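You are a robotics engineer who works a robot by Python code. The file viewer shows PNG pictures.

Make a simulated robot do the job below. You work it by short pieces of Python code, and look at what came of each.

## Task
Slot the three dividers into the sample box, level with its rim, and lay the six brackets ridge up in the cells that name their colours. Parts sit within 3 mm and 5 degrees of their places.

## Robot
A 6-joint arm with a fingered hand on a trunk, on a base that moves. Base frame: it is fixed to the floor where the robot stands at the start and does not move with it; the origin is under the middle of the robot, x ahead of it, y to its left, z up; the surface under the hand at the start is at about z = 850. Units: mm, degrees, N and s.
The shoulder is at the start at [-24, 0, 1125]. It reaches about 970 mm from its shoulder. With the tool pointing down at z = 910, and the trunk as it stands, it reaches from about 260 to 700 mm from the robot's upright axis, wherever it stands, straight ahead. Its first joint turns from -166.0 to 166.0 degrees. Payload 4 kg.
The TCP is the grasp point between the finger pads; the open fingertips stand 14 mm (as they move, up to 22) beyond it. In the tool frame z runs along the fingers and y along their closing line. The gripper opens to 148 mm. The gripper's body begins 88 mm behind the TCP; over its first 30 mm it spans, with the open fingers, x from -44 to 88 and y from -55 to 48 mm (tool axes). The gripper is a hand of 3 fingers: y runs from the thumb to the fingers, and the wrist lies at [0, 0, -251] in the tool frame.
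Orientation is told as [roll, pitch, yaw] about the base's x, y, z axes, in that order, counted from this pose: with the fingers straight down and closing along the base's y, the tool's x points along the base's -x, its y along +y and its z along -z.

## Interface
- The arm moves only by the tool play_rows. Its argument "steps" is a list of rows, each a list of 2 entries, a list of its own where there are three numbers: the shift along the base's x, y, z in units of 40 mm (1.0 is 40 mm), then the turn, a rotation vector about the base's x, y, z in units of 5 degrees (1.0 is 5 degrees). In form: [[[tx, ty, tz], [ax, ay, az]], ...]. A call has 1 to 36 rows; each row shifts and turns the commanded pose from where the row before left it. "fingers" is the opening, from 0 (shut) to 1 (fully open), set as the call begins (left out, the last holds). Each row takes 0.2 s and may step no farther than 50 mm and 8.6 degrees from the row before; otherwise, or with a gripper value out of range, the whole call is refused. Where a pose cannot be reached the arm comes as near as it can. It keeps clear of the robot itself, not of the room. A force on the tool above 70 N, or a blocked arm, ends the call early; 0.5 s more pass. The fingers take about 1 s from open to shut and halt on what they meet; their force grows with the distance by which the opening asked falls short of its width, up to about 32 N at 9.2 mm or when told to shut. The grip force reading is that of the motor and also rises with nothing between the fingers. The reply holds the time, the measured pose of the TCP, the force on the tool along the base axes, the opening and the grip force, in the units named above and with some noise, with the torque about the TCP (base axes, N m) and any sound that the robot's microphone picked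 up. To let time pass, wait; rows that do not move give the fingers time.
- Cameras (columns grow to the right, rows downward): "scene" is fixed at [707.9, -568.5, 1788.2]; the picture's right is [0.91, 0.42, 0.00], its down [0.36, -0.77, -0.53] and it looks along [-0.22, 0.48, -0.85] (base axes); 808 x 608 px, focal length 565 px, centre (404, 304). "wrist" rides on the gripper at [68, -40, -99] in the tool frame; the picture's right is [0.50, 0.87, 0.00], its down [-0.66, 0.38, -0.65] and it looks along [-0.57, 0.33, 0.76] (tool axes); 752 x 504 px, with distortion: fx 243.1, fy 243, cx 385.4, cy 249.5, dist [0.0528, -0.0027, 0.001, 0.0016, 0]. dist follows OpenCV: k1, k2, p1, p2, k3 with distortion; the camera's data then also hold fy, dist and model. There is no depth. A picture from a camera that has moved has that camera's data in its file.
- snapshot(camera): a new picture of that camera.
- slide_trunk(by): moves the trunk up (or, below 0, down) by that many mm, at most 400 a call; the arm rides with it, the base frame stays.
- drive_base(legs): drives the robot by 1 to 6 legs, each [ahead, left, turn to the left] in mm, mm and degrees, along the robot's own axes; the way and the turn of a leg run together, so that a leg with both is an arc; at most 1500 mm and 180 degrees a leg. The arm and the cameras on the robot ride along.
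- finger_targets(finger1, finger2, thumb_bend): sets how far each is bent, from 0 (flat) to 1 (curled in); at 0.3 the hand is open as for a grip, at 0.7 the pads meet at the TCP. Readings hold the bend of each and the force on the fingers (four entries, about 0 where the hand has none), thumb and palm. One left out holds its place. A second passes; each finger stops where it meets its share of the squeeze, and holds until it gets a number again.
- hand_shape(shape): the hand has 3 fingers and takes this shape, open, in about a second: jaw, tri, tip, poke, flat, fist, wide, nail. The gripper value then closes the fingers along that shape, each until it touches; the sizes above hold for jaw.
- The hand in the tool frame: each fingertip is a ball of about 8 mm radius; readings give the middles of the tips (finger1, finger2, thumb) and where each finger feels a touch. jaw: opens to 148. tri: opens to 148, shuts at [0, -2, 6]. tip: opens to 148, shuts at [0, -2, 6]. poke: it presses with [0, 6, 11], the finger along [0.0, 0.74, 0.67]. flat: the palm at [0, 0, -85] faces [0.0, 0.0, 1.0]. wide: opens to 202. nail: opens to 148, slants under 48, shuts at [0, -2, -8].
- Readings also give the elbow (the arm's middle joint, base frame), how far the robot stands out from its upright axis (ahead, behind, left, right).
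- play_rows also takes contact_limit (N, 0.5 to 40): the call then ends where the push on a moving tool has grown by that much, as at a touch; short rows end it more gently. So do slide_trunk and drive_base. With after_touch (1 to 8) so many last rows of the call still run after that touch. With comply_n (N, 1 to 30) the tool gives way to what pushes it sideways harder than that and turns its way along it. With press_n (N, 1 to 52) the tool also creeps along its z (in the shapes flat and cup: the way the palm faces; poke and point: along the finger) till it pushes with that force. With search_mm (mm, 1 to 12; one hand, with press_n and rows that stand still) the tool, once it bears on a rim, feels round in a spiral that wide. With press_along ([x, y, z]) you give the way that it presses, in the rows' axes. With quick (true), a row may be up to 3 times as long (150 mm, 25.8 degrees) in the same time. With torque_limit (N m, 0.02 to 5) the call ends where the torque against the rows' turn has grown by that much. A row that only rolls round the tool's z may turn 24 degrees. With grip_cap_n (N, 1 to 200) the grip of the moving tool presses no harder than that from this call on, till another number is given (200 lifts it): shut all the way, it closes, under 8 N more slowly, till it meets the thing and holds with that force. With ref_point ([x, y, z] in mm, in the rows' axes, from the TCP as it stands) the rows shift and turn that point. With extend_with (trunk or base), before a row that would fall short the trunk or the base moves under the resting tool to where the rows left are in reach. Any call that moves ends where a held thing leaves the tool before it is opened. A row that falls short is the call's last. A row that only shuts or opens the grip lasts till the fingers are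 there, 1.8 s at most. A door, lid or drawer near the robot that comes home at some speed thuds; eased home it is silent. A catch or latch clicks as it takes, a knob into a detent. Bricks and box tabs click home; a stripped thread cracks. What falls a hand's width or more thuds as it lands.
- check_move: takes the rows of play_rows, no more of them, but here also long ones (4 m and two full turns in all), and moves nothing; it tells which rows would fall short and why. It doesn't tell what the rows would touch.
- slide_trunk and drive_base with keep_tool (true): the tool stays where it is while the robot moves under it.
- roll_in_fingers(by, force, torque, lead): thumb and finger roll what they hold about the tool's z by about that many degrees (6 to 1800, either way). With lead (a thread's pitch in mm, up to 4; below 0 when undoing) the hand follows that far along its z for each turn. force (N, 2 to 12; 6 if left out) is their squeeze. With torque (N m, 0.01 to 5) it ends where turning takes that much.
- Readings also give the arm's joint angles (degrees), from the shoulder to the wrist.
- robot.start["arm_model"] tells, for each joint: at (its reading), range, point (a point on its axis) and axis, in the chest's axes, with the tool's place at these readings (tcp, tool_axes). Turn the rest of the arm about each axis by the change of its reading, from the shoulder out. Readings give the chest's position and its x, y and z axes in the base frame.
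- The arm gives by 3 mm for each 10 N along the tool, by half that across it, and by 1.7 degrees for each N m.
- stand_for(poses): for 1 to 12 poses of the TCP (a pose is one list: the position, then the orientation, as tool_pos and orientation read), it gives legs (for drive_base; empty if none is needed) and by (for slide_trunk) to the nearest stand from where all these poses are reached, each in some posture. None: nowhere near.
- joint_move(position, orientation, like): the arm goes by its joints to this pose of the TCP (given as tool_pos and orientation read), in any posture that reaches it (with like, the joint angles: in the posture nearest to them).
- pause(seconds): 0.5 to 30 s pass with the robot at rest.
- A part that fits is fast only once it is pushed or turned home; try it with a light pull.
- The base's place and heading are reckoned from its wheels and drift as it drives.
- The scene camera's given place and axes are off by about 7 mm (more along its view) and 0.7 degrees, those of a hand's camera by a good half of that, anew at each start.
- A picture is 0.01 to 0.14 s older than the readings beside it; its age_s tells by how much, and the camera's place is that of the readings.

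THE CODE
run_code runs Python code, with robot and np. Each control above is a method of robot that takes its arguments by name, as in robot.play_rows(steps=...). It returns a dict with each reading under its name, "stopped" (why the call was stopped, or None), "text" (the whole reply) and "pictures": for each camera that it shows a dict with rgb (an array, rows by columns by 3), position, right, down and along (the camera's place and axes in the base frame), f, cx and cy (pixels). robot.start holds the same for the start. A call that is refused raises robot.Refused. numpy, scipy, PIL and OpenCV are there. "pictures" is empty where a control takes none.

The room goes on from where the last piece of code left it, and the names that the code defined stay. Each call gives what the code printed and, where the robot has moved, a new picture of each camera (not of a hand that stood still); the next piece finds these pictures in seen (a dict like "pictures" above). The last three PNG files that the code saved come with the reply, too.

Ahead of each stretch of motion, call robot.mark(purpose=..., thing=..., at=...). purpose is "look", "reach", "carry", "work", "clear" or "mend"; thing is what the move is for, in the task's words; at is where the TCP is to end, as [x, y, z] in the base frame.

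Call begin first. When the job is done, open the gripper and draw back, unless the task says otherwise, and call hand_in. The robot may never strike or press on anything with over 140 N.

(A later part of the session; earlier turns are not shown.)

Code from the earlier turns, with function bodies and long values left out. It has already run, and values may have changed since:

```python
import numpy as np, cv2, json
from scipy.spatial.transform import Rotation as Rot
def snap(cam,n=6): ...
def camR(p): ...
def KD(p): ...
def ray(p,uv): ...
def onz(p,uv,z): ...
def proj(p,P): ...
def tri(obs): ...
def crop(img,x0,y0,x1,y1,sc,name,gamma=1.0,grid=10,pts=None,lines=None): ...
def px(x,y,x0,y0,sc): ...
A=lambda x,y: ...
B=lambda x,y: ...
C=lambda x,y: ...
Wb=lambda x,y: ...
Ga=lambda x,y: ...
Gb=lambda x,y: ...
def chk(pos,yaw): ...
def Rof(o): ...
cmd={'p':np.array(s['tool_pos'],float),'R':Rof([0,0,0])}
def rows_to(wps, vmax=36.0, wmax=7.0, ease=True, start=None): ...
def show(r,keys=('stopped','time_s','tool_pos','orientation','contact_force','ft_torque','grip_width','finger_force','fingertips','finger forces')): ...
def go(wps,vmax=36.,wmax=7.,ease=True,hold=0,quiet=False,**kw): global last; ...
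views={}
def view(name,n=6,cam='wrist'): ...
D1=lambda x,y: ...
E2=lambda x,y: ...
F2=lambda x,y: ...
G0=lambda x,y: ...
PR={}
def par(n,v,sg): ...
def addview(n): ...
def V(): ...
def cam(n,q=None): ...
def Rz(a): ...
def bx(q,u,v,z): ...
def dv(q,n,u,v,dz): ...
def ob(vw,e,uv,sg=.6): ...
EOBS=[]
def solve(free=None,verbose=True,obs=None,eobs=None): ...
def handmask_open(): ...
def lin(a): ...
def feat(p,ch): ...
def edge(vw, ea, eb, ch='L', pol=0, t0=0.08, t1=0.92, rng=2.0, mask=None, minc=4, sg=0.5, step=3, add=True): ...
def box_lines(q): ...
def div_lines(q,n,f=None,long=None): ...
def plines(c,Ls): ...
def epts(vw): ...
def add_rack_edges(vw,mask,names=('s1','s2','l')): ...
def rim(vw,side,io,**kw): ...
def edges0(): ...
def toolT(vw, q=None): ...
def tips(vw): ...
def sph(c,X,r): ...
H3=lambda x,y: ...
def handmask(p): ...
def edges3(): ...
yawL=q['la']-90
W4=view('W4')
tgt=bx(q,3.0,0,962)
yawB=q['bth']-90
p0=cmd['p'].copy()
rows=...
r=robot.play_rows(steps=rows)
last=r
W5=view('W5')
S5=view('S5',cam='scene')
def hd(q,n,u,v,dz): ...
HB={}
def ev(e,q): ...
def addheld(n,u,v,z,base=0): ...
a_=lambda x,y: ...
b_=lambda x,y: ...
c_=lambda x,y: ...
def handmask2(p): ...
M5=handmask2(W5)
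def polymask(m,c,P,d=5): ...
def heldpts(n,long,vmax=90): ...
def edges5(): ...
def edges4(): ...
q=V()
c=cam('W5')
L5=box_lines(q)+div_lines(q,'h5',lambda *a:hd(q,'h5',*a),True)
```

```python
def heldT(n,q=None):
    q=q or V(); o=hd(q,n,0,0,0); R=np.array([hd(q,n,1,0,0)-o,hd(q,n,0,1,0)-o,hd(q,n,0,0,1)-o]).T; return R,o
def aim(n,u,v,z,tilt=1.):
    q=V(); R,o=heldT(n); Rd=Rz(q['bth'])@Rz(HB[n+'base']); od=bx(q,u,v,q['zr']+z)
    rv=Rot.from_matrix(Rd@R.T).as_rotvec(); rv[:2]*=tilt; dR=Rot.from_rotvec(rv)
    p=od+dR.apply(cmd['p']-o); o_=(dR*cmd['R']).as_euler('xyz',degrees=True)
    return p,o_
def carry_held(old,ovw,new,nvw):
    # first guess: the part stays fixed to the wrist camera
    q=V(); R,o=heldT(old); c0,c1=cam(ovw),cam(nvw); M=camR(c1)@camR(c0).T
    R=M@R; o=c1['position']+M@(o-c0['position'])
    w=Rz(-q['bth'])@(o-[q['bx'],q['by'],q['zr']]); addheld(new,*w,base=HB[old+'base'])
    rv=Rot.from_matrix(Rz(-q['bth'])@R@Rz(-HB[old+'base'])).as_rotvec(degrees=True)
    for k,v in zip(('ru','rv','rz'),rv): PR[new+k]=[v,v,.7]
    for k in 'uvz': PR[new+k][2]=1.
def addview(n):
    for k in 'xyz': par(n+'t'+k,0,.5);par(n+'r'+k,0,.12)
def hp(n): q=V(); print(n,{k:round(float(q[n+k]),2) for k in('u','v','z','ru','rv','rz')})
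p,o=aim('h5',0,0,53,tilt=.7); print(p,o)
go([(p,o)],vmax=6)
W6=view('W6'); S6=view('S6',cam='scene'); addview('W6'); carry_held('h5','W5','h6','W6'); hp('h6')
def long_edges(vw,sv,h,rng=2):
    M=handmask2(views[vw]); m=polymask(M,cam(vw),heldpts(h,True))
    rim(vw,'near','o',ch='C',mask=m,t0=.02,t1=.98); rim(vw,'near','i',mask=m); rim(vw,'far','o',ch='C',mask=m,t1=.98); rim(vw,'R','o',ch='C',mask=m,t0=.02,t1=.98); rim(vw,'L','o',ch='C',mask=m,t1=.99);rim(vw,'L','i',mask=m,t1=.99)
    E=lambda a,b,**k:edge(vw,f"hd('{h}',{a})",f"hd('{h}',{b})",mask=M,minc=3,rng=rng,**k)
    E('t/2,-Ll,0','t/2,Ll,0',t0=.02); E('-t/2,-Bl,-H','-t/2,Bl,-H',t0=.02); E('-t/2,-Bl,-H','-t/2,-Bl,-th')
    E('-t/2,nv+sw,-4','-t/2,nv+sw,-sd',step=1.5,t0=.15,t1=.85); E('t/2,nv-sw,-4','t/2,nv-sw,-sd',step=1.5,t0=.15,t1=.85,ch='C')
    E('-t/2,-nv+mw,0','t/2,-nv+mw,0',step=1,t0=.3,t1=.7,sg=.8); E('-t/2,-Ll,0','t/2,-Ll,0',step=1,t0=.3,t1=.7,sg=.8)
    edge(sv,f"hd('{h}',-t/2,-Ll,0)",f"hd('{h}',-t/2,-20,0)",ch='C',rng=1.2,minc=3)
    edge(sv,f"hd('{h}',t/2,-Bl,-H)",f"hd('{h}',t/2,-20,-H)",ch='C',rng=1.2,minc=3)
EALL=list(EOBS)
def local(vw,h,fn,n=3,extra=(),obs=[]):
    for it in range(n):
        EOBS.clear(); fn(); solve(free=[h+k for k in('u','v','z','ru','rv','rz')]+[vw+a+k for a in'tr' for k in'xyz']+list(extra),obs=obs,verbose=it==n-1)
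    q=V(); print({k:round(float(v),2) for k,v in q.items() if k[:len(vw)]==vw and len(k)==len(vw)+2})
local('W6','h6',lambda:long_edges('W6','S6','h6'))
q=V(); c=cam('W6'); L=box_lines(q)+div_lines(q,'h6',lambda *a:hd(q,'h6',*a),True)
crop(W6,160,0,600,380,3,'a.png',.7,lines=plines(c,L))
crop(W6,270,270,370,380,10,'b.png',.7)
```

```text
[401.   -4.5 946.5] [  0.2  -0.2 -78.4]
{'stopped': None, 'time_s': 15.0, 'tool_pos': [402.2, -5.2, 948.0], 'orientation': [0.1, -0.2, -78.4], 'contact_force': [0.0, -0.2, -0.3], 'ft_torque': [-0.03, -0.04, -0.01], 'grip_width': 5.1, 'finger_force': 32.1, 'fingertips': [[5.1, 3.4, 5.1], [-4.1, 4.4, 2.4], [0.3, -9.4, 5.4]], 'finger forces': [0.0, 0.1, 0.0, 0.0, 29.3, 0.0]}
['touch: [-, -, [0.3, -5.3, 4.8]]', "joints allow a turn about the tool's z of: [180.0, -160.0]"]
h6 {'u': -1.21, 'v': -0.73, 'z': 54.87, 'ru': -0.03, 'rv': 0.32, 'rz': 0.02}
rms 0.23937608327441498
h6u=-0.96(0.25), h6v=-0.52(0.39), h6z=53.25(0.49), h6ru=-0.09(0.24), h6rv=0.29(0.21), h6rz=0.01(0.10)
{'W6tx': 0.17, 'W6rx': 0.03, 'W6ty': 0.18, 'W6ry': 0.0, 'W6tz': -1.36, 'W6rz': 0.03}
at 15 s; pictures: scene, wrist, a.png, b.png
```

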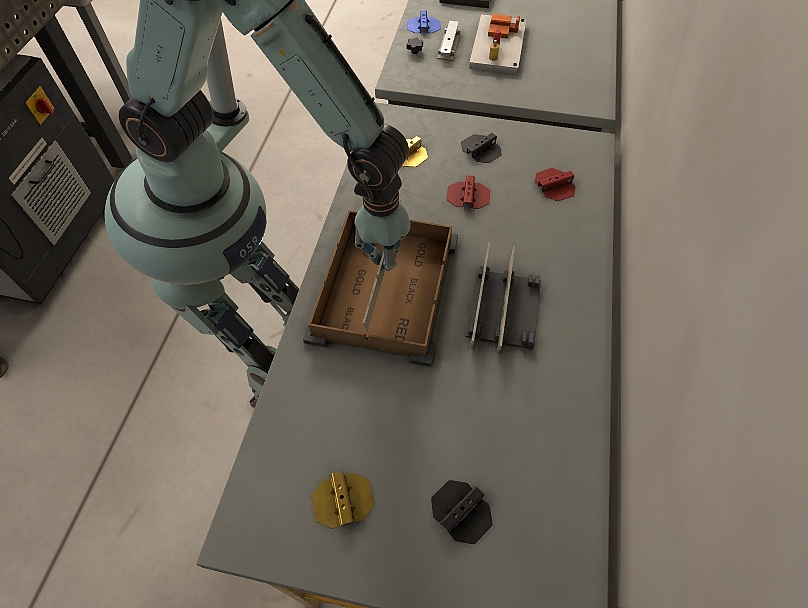

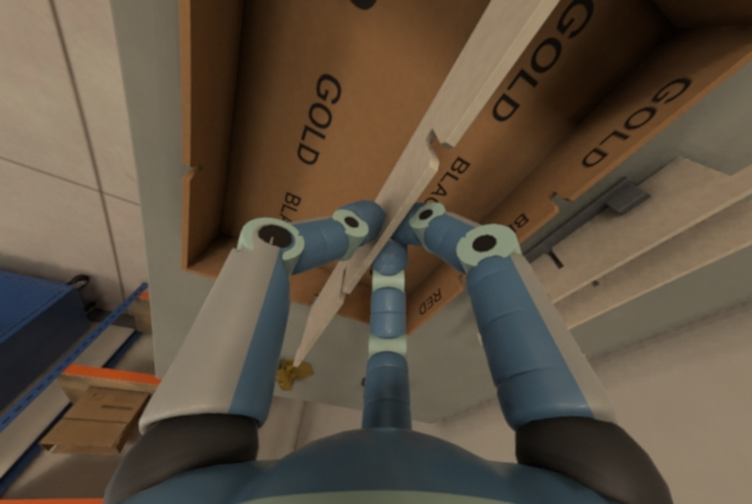

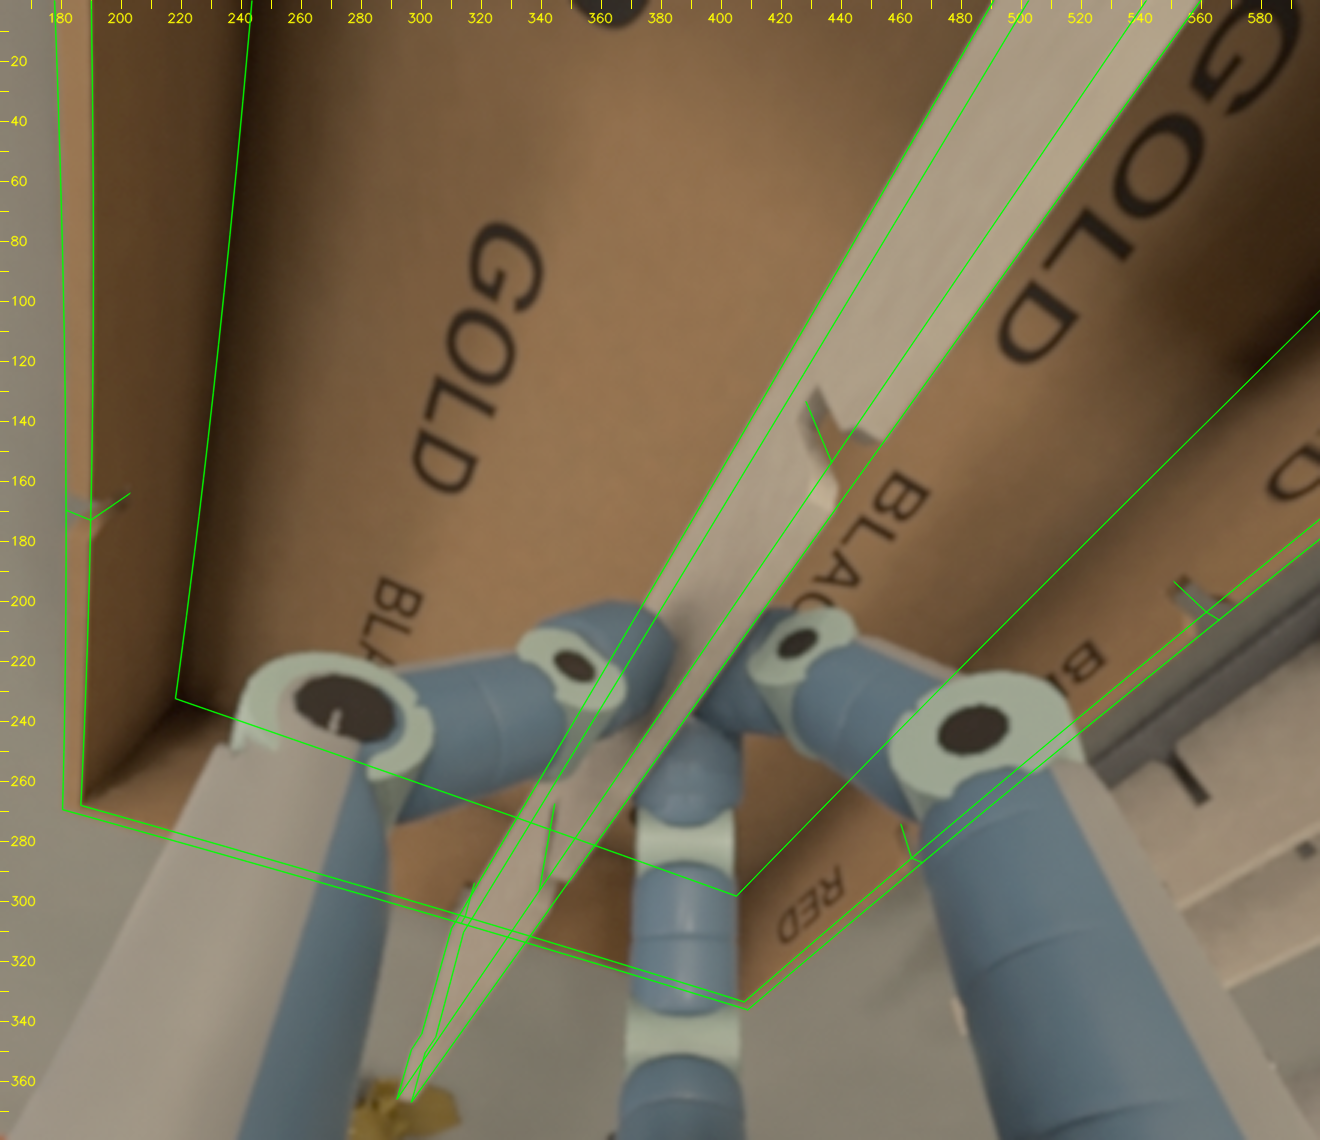

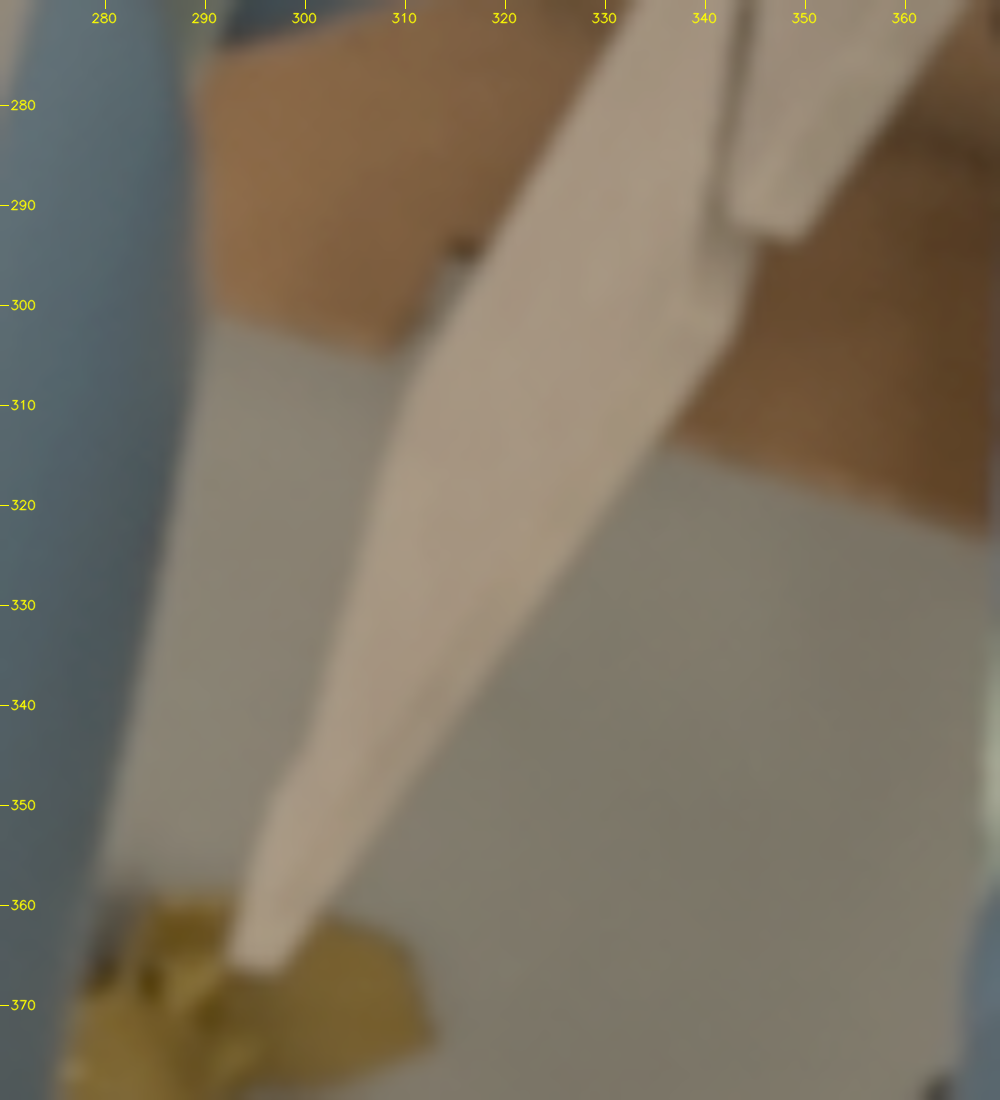

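```python
p1,o=aim('h6',0,0,49,tilt=.5); p2,_=aim('h6',0,0,22,tilt=.5); print(p1,o)
go([(p1,o),(p2,o)],vmax=4,contact_limit=2.5)
W7=view('W7'); S7=view('S7',cam='scene'); addview('W7'); carry_held('h6','W6','h7','W7'); hp('h7')
local('W7','h7',lambda:long_edges('W7','S7','h7'))
q=V(); c=cam('W7'); L=box_lines(q)+div_lines(q,'h7',lambda *a:hd(q,'h7',*a),True)
crop(W7,160,0,600,380,3,'a.png',.7,lines=plines(c,L))
crop(W7,270,290,370,380,10,'b.png',.7)
```

```text
[401.9  -3.8 942.2] [  0.3  -0.1 -78.4]
{'stopped': None, 'time_s': 17.3, 'tool_pos': [403.8, -4.5, 915.9], 'orientation': [0.2, -0.2, -78.3], 'contact_force': [0.2, 0.7, 0.0], 'ft_torque': [0.01, -0.02, -0.02], 'grip_width': 5.1, 'finger_force': 32.1, 'fingertips': [[5.1, 3.4, 5.1], [-4.1, 4.4, 2.4], [0.3, -9.4, 5.4]], 'finger forces': [0.0, 0.0, 0.0, 0.0, 29.3, 0.1]}
['touch: [-, -, [-0.3, -6.0, 4.9]]', "joints allow a turn about the tool's z of: [180.0, -160.0]"]
h7 {'u': -0.57, 'v': 0.15, 'z': 22.55, 'ru': -0.08, 'rv': 0.23, 'rz': 0.01}
rms 0.2137099927981115
h7u=-0.25(0.23), h7v=-0.05(0.38), h7z=22.50(0.44), h7ru=-0.19(0.23), h7rv=0.31(0.20), h7rz=0.01(0.10)
{'W7tx': 0.26, 'W7rx': -0.08, 'W7ty': -0.02, 'W7ry': 0.01, 'W7tz': 0.02, 'W7rz': 0.05}
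at 17 s; pictures: scene, wrist, a.png, b.png
```

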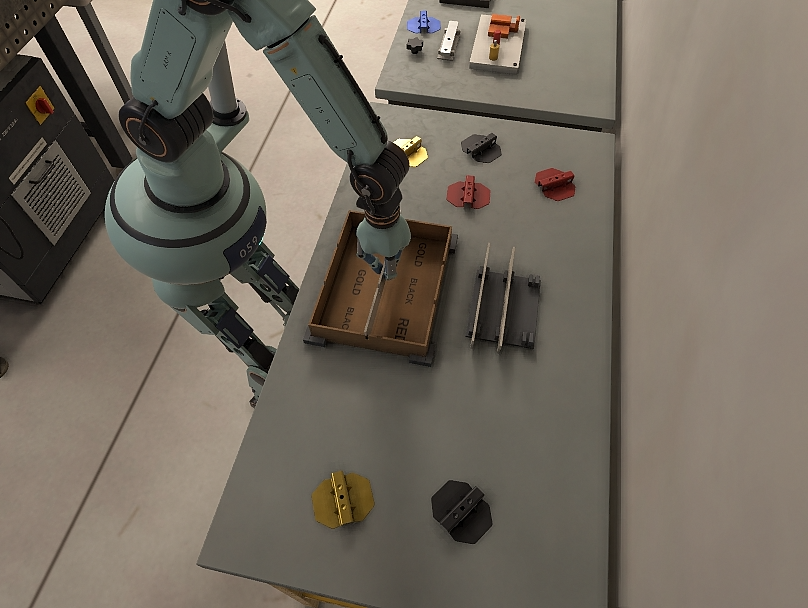

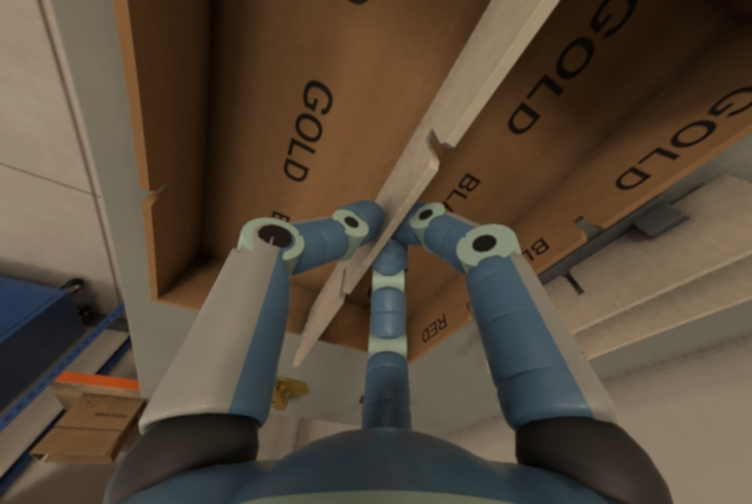

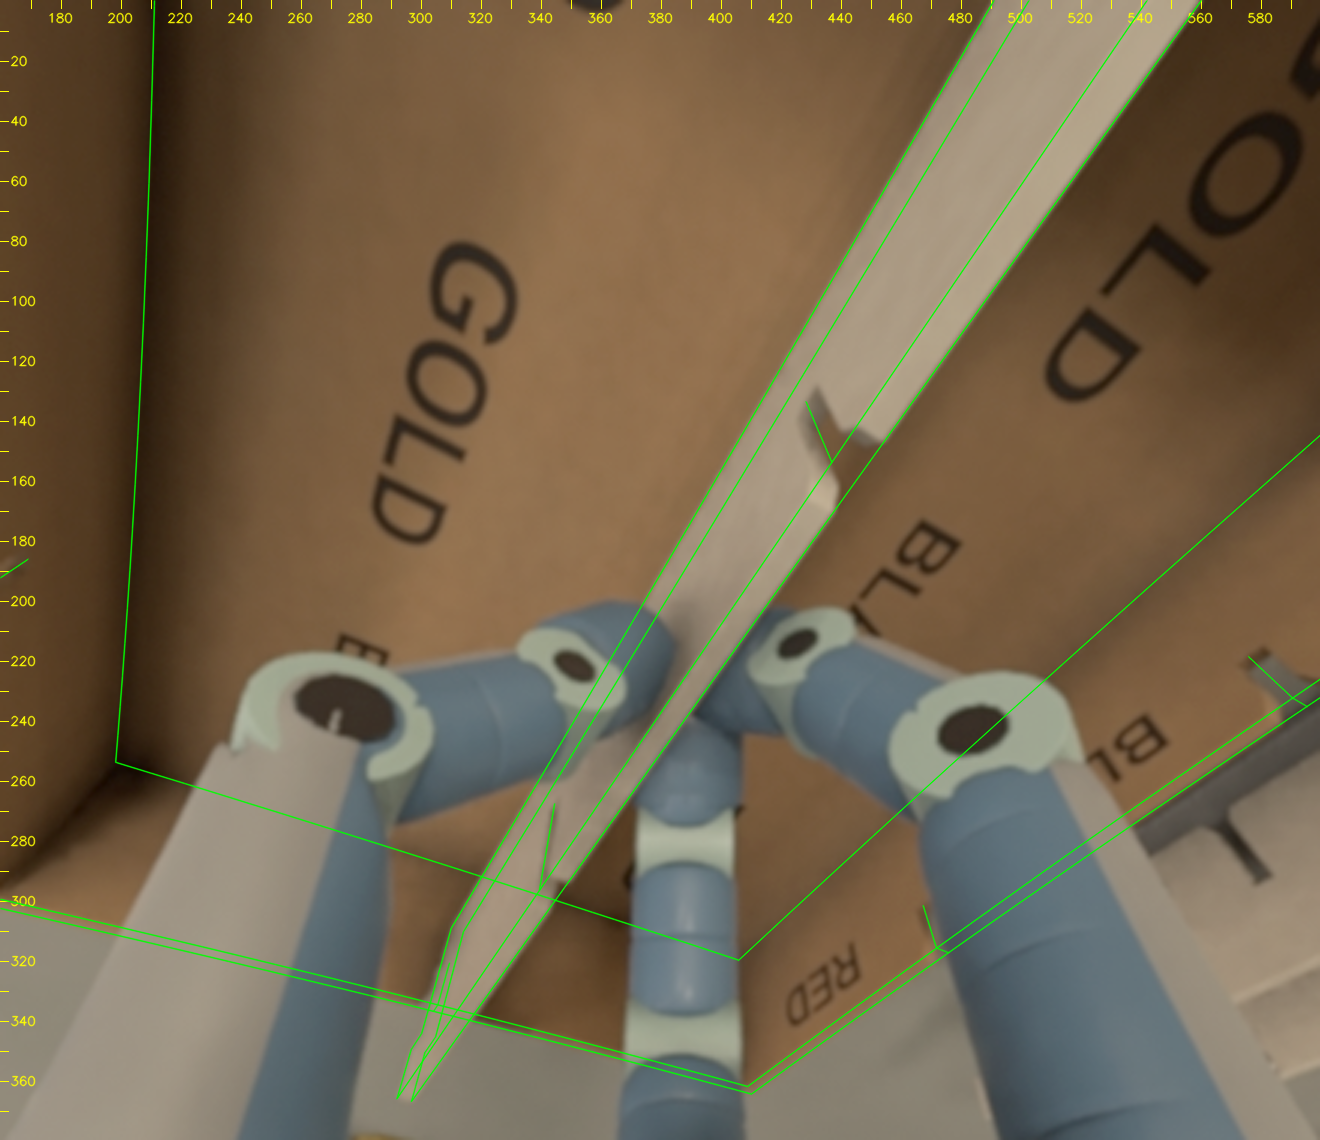

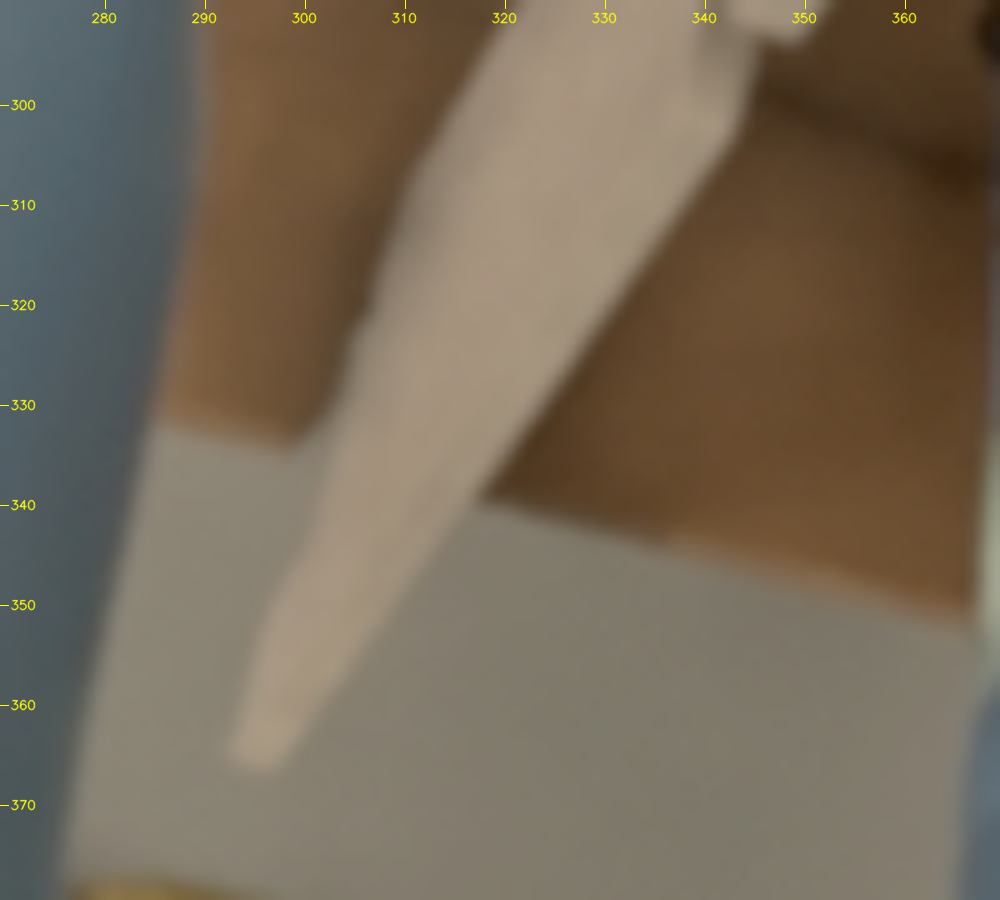

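```python
p1,o=aim('h7',0,0,-2.5,tilt=0); print(p1,o)
go([(p1,o)],vmax=3,contact_limit=6)
W8=view('W8'); S8=view('S8',cam='scene'); addview('W8'); carry_held('h7','W7','h8','W8'); hp('h8')
local('W8','h8',lambda:long_edges('W8','S8','h8'))
crop(W8,270,290,370,380,10,'b.png',.7)
crop(S8,335,290,405,360,12,'a.png',.7)
```

```text
[402.1  -3.7 890.2] [  0.3  -0.1 -78.5]
{'stopped': "stopped in row 11: the force on the tool changed by as much as was asked; the commanded pose now lies on the row's line, as far along as the tool got", 'time_s': 20.1, 'tool_pos': [401.9, -3.0, 893.5], 'orientation': [0.2, -0.2, -78.3], 'contact_force': [0.7, 0.1, 1.0], 'ft_torque': [0.02, 0.04, 0.0], 'grip_width': 5.6, 'finger_force': 32.2, 'fingertips': [[5.1, 3.4, 5.1], [-4.1, 4.4, 2.4], [0.3, -9.4, 5.4]], 'finger forces': [0.0, 0.0, 0.1, 0.0, 30.2, 0.0]}
['touch: [-, -, [-1.0, -5.2, 4.9]]', "joints allow a turn about the tool's z of: [180.0, -160.0]", "stopped in row 11: the force on the tool changed by as much as was asked; the commanded pose now lies on the row's line, as far along as the tool got"]
h8 {'u': -1.27, 'v': 0.99, 'z': 0.87, 'ru': -0.21, 'rv': 0.38, 'rz': 0.05}
rms 0.34725919652326914
h8u=-0.67(0.25), h8v=0.74(0.40), h8z=0.55(0.47), h8ru=0.26(0.24), h8rv=0.56(0.21), h8rz=0.10(0.10)
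{'W8tx': 0.33, 'W8rx': 0.03, 'W8ty': 0.1, 'W8ry': -0.05, 'W8tz': -0.56, 'W8rz': 0.02}
at 20 s; pictures: scene, wrist, b.png, a.png
```

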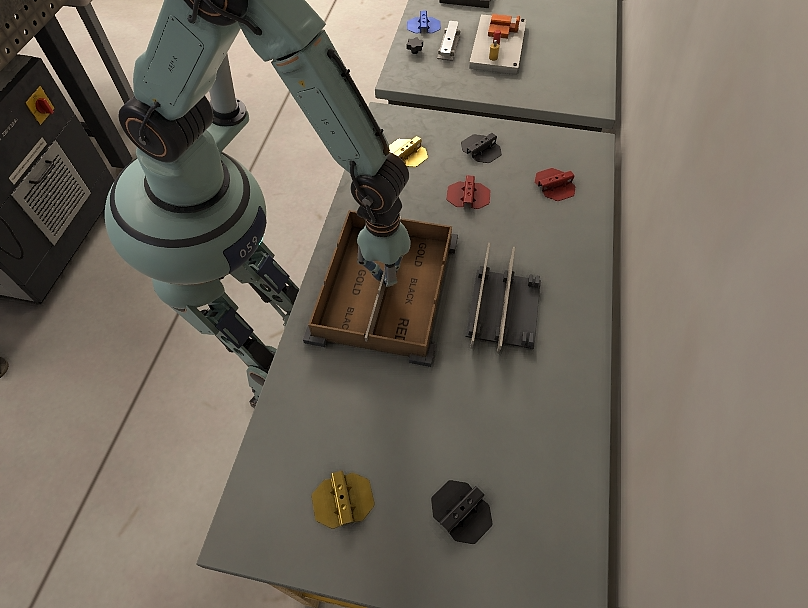

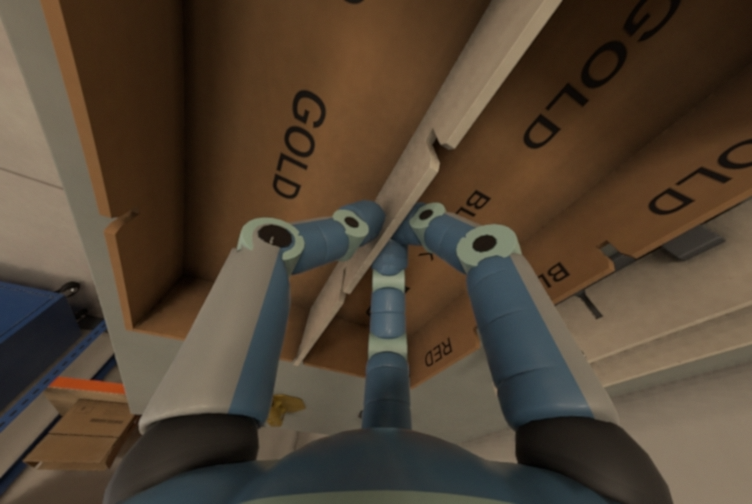

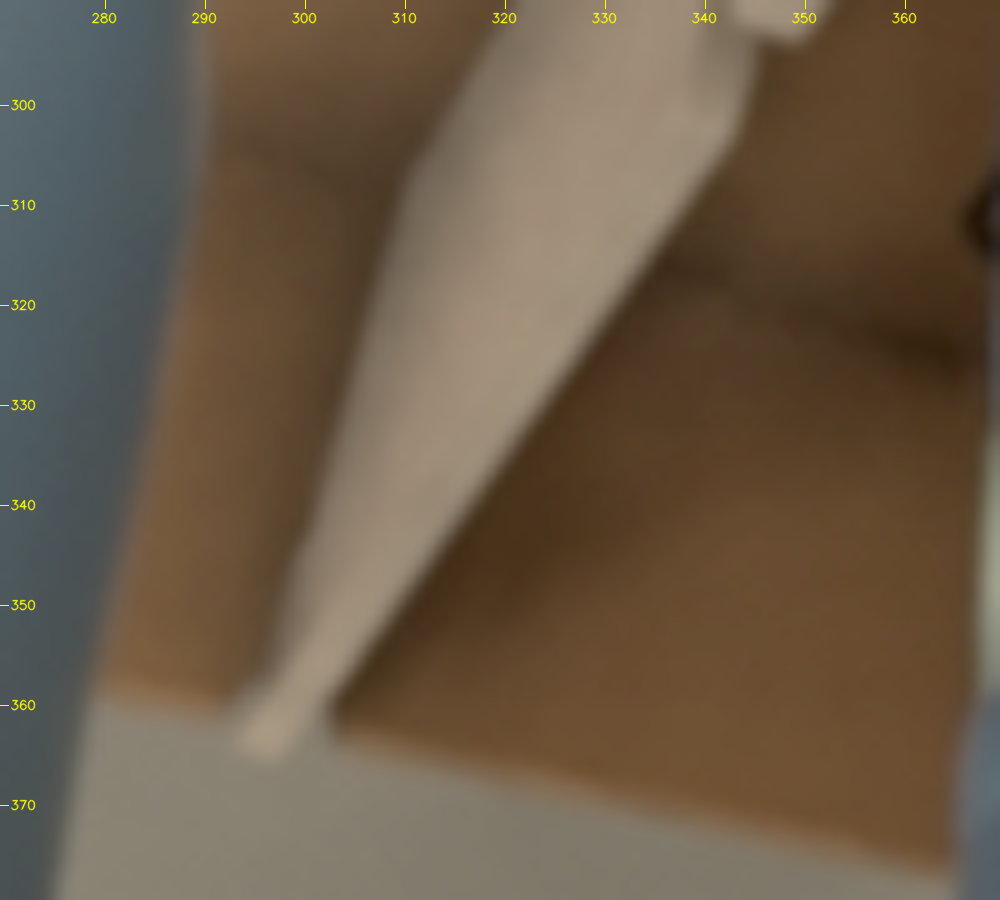

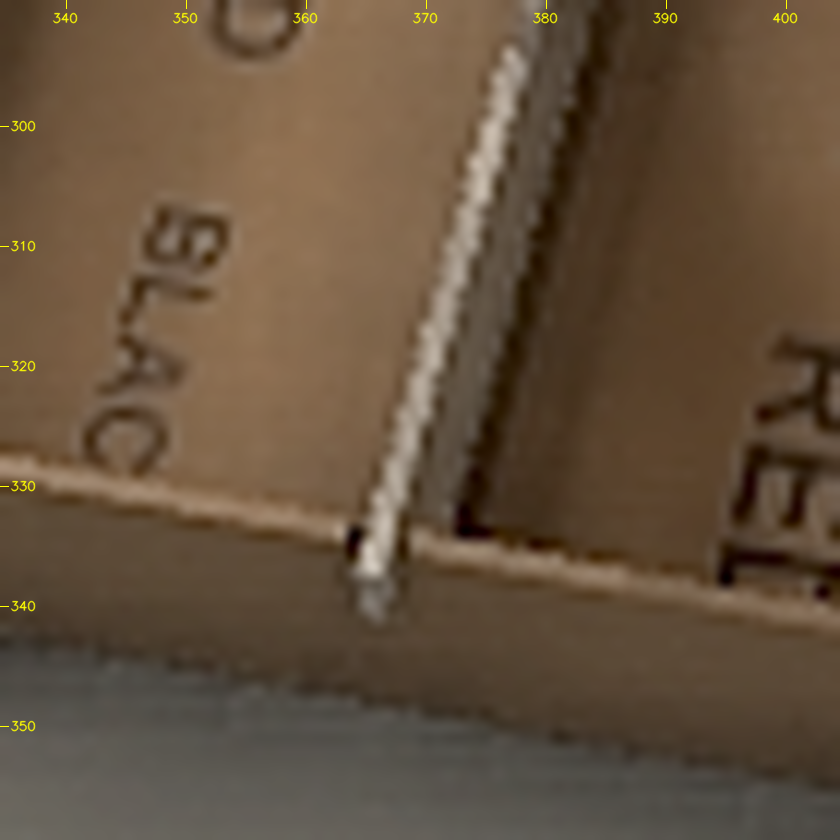

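```python
def release_and(wps,fingers=0.24,lift=32,wait=3,vl=12,**kw):
    global last
    p0=cmd['p'].copy(); o0=cmd['R'].as_euler('xyz',degrees=True); p1=p0+[0,0,lift]
    robot.mark(purpose='clear',thing=kw.pop('thing'),at=p1.tolist())
    rows=[[[0,0,0],[0,0,0]]]*wait+rows_to([(p1,o0)],vmax=vl)
    r=robot.play_rows(steps=rows,fingers=fingers); last=r; show(r); cmd['p']=p1
    return r
release_and([],thing='long divider',lift=36,vl=14)
q=V(); g=dv(q,'s1',3.0,52,0); yawS=q['s1a']-90
robot.mark(purpose='reach',thing='first short divider',at=[g[0],g[1],896])
go([([480,38,945],[0,0,yawS]),([g[0],g[1],928],[0,0,yawS])],vmax=30)
W9=view('W9'); S9=view('S9',cam='scene'); addview('W9')
c=cam('W9'); q=V()
crop(W9,0,0,752,504,2,'a.png',.7,grid=50,lines=plines(c,box_lines(q)+sum([div_lines(q,n) for n in('s1','s2')],[])))
crop(S9,295,200,475,375,7,'b.png',.7)
```

```text
{'stopped': None, 'time_s': 22.8, 'tool_pos': [401.7, -5.1, 931.0], 'orientation': [0.3, -0.2, -78.3], 'contact_force': [0.7, 0.0, 0.3], 'ft_torque': [-0.02, 0.0, 0.03], 'grip_width': 36.5, 'finger_force': 0.1, 'fingertips': [[22.4, 12.9, 5.8], [-21.9, 13.2, 5.8], [-0.4, -25.7, 6.2]], 'finger forces': [0.0, 0.0, 0.0, 0.0, 0.1, 0.0]}
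["joints allow a turn about the tool's z of: [180.0, -160.0]"]
{'stopped': None, 'time_s': 24.9, 'tool_pos': [577.3, 88.6, 928.4], 'orientation': [0.0, -0.3, -77.0], 'contact_force': [0.6, -0.3, -0.8], 'ft_torque': [0.01, 0.02, -0.03], 'grip_width': 36.5, 'finger_force': 0.2, 'fingertips': [[22.4, 12.9, 5.8], [-21.9, 13.2, 5.8], [-0.4, -25.7, 6.2]], 'finger forces': [0.0, 0.1, 0.1, 0.0, 0.0, 0.0]}
["joints allow a turn about the tool's z of: [170.0, -170.0]"]
at 25 s; pictures: scene, wrist, a.png, b.png
```

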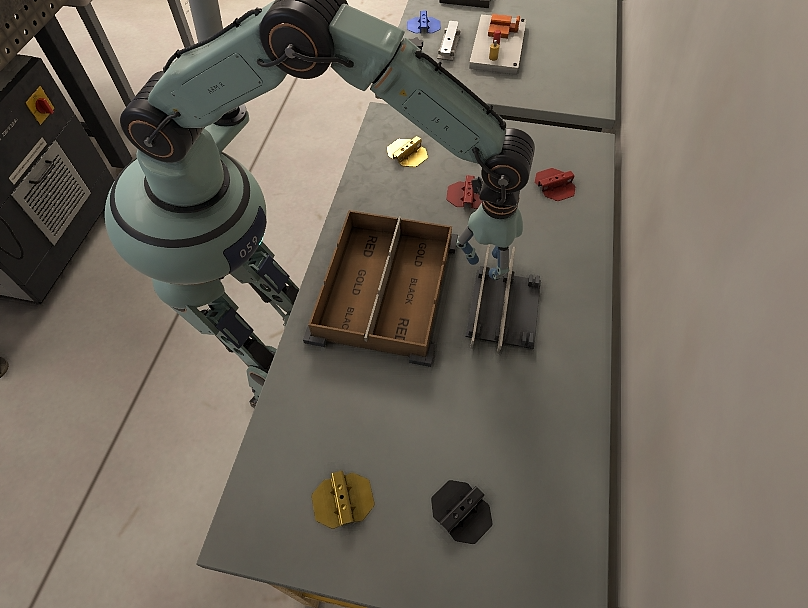

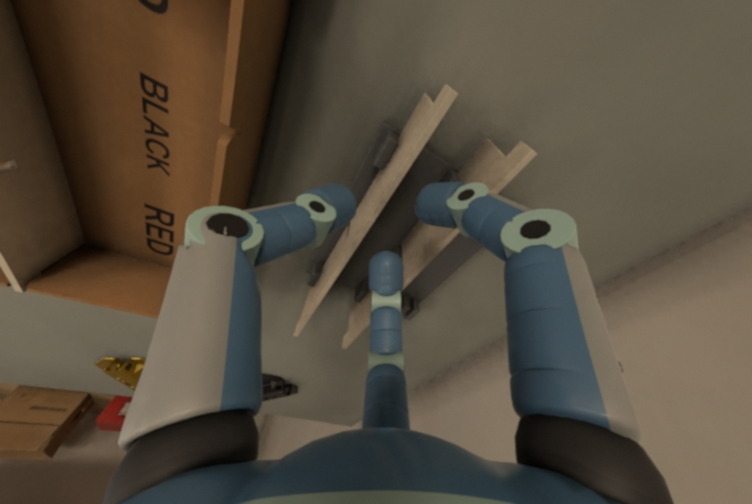

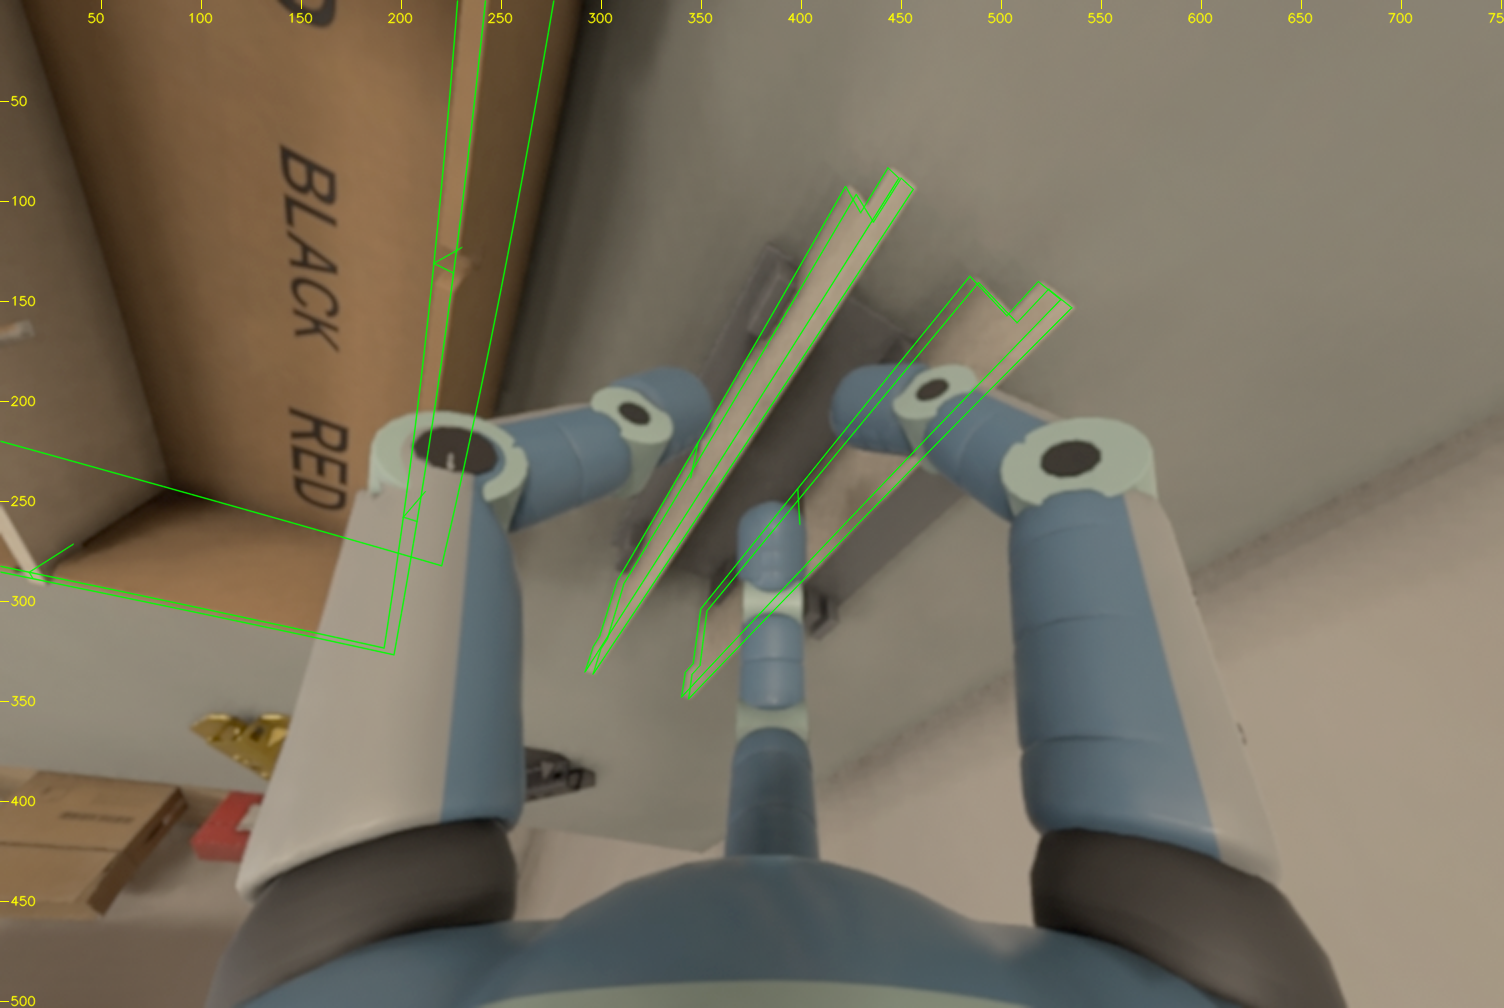

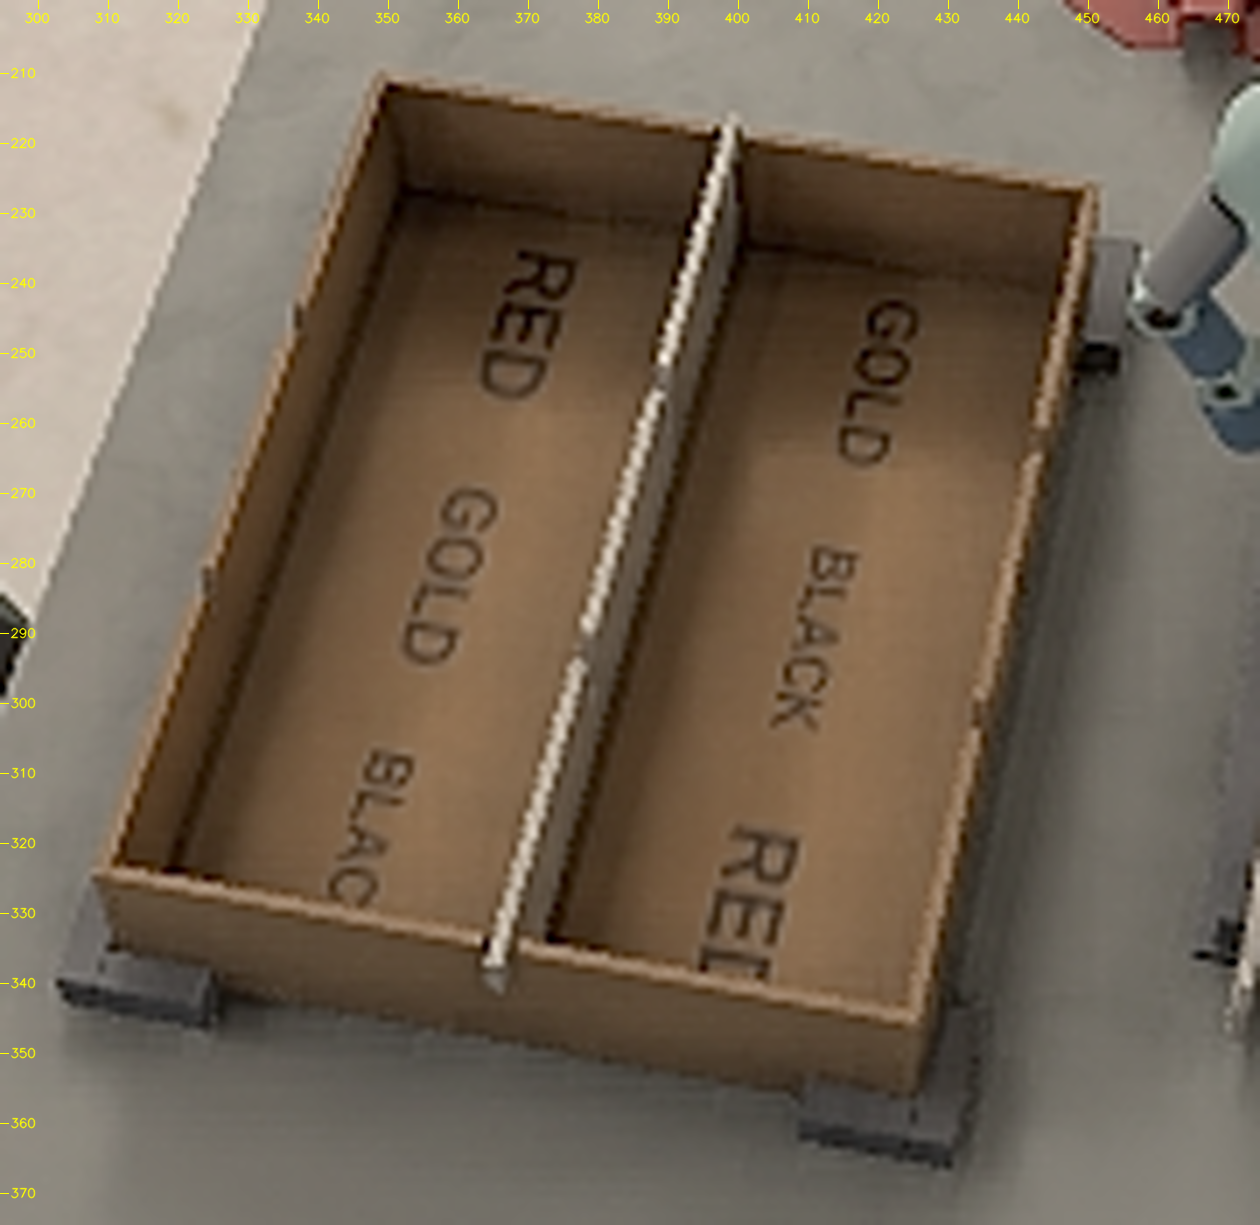

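```python
r=go([([g[0],g[1],896],[0,0,yawS])],vmax=10,contact_limit=6)
if not r['stopped']:
    r=robot.play_rows(steps=[[[0,0,0],[0,0,0]]]*2,fingers=0); last=r; show(r)
    W10=view('W10'); addview('W10')
    q=V(); tgt=bx(q,-52,q['nv']+2.5,966); yawB=q['bth']
    robot.mark(purpose='carry',thing='first short divider',at=[tgt[0],tgt[1],894])
    p0=cmd['p'].copy()
    r=go([([p0[0],p0[1],968],[0,0,yawS])],vmax=14)
    W11=view('W11'); S11=view('S11',cam='scene'); addview('W11')
    crop(W10,250,50,520,390,3,'a.png',.7); crop(W11,250,50,520,390,3,'b.png',.7)
```

```text
{'stopped': None, 'time_s': 26.7, 'tool_pos': [577.6, 88.2, 896.0], 'orientation': [0.1, -0.3, -77.0], 'contact_force': [-0.8, 0.4, -0.3], 'ft_torque': [0.02, 0.01, 0.02], 'grip_width': 36.5, 'finger_force': 0.1, 'fingertips': [[22.4, 12.9, 5.8], [-21.9, 13.2, 5.8], [-0.4, -25.7, 6.2]], 'finger forces': [0.0, 0.1, 0.0, 0.0, 0.1, 0.0]}
["joints allow a turn about the tool's z of: [170.0, -170.0]"]
{'stopped': None, 'time_s': 28.6, 'tool_pos': [577.6, 88.2, 896.4], 'orientation': [0.1, -0.3, -77.0], 'contact_force': [-0.6, 0.6, 0.1], 'ft_torque': [0.0, 0.02, 0.0], 'grip_width': 4.3, 'finger_force': 32.0, 'fingertips': [[5.6, 2.9, 5.0], [-5.8, 3.6, 5.5], [0.1, -10.7, 5.4]], 'finger forces': [0.0, 0.0, 0.0, 0.0, 14.5, 0.0]}
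['mean force: [0.07, 0.07, 0.01]', 'touch: [-, -, [-0.2, -5.7, 4.8]]', "joints allow a turn about the tool's z of: [170.0, -170.0]"]
{'stopped': None, 'time_s': 30.7, 'tool_pos': [578.4, 87.1, 968.1], 'orientation': [0.2, -0.2, -77.1], 'contact_force': [0.7, 0.7, -0.4], 'ft_torque': [0.01, -0.02, -0.03], 'grip_width': 5.3, 'finger_force': 31.8, 'fingertips': [[5.1, 2.8, 5.1], [-4.0, 3.2, 3.7], [-0.6, -9.7, 4.5]], 'finger forces': [0.0, 0.1, 0.0, 0.0, 29.8, 0.1]}
['touch: [-, -, [0.5, -5.3, 4.8]]', "joints allow a turn about the tool's z of: [170.0, -160.0]"]
at 31 s; pictures: scene, wrist, a.png, b.png
```

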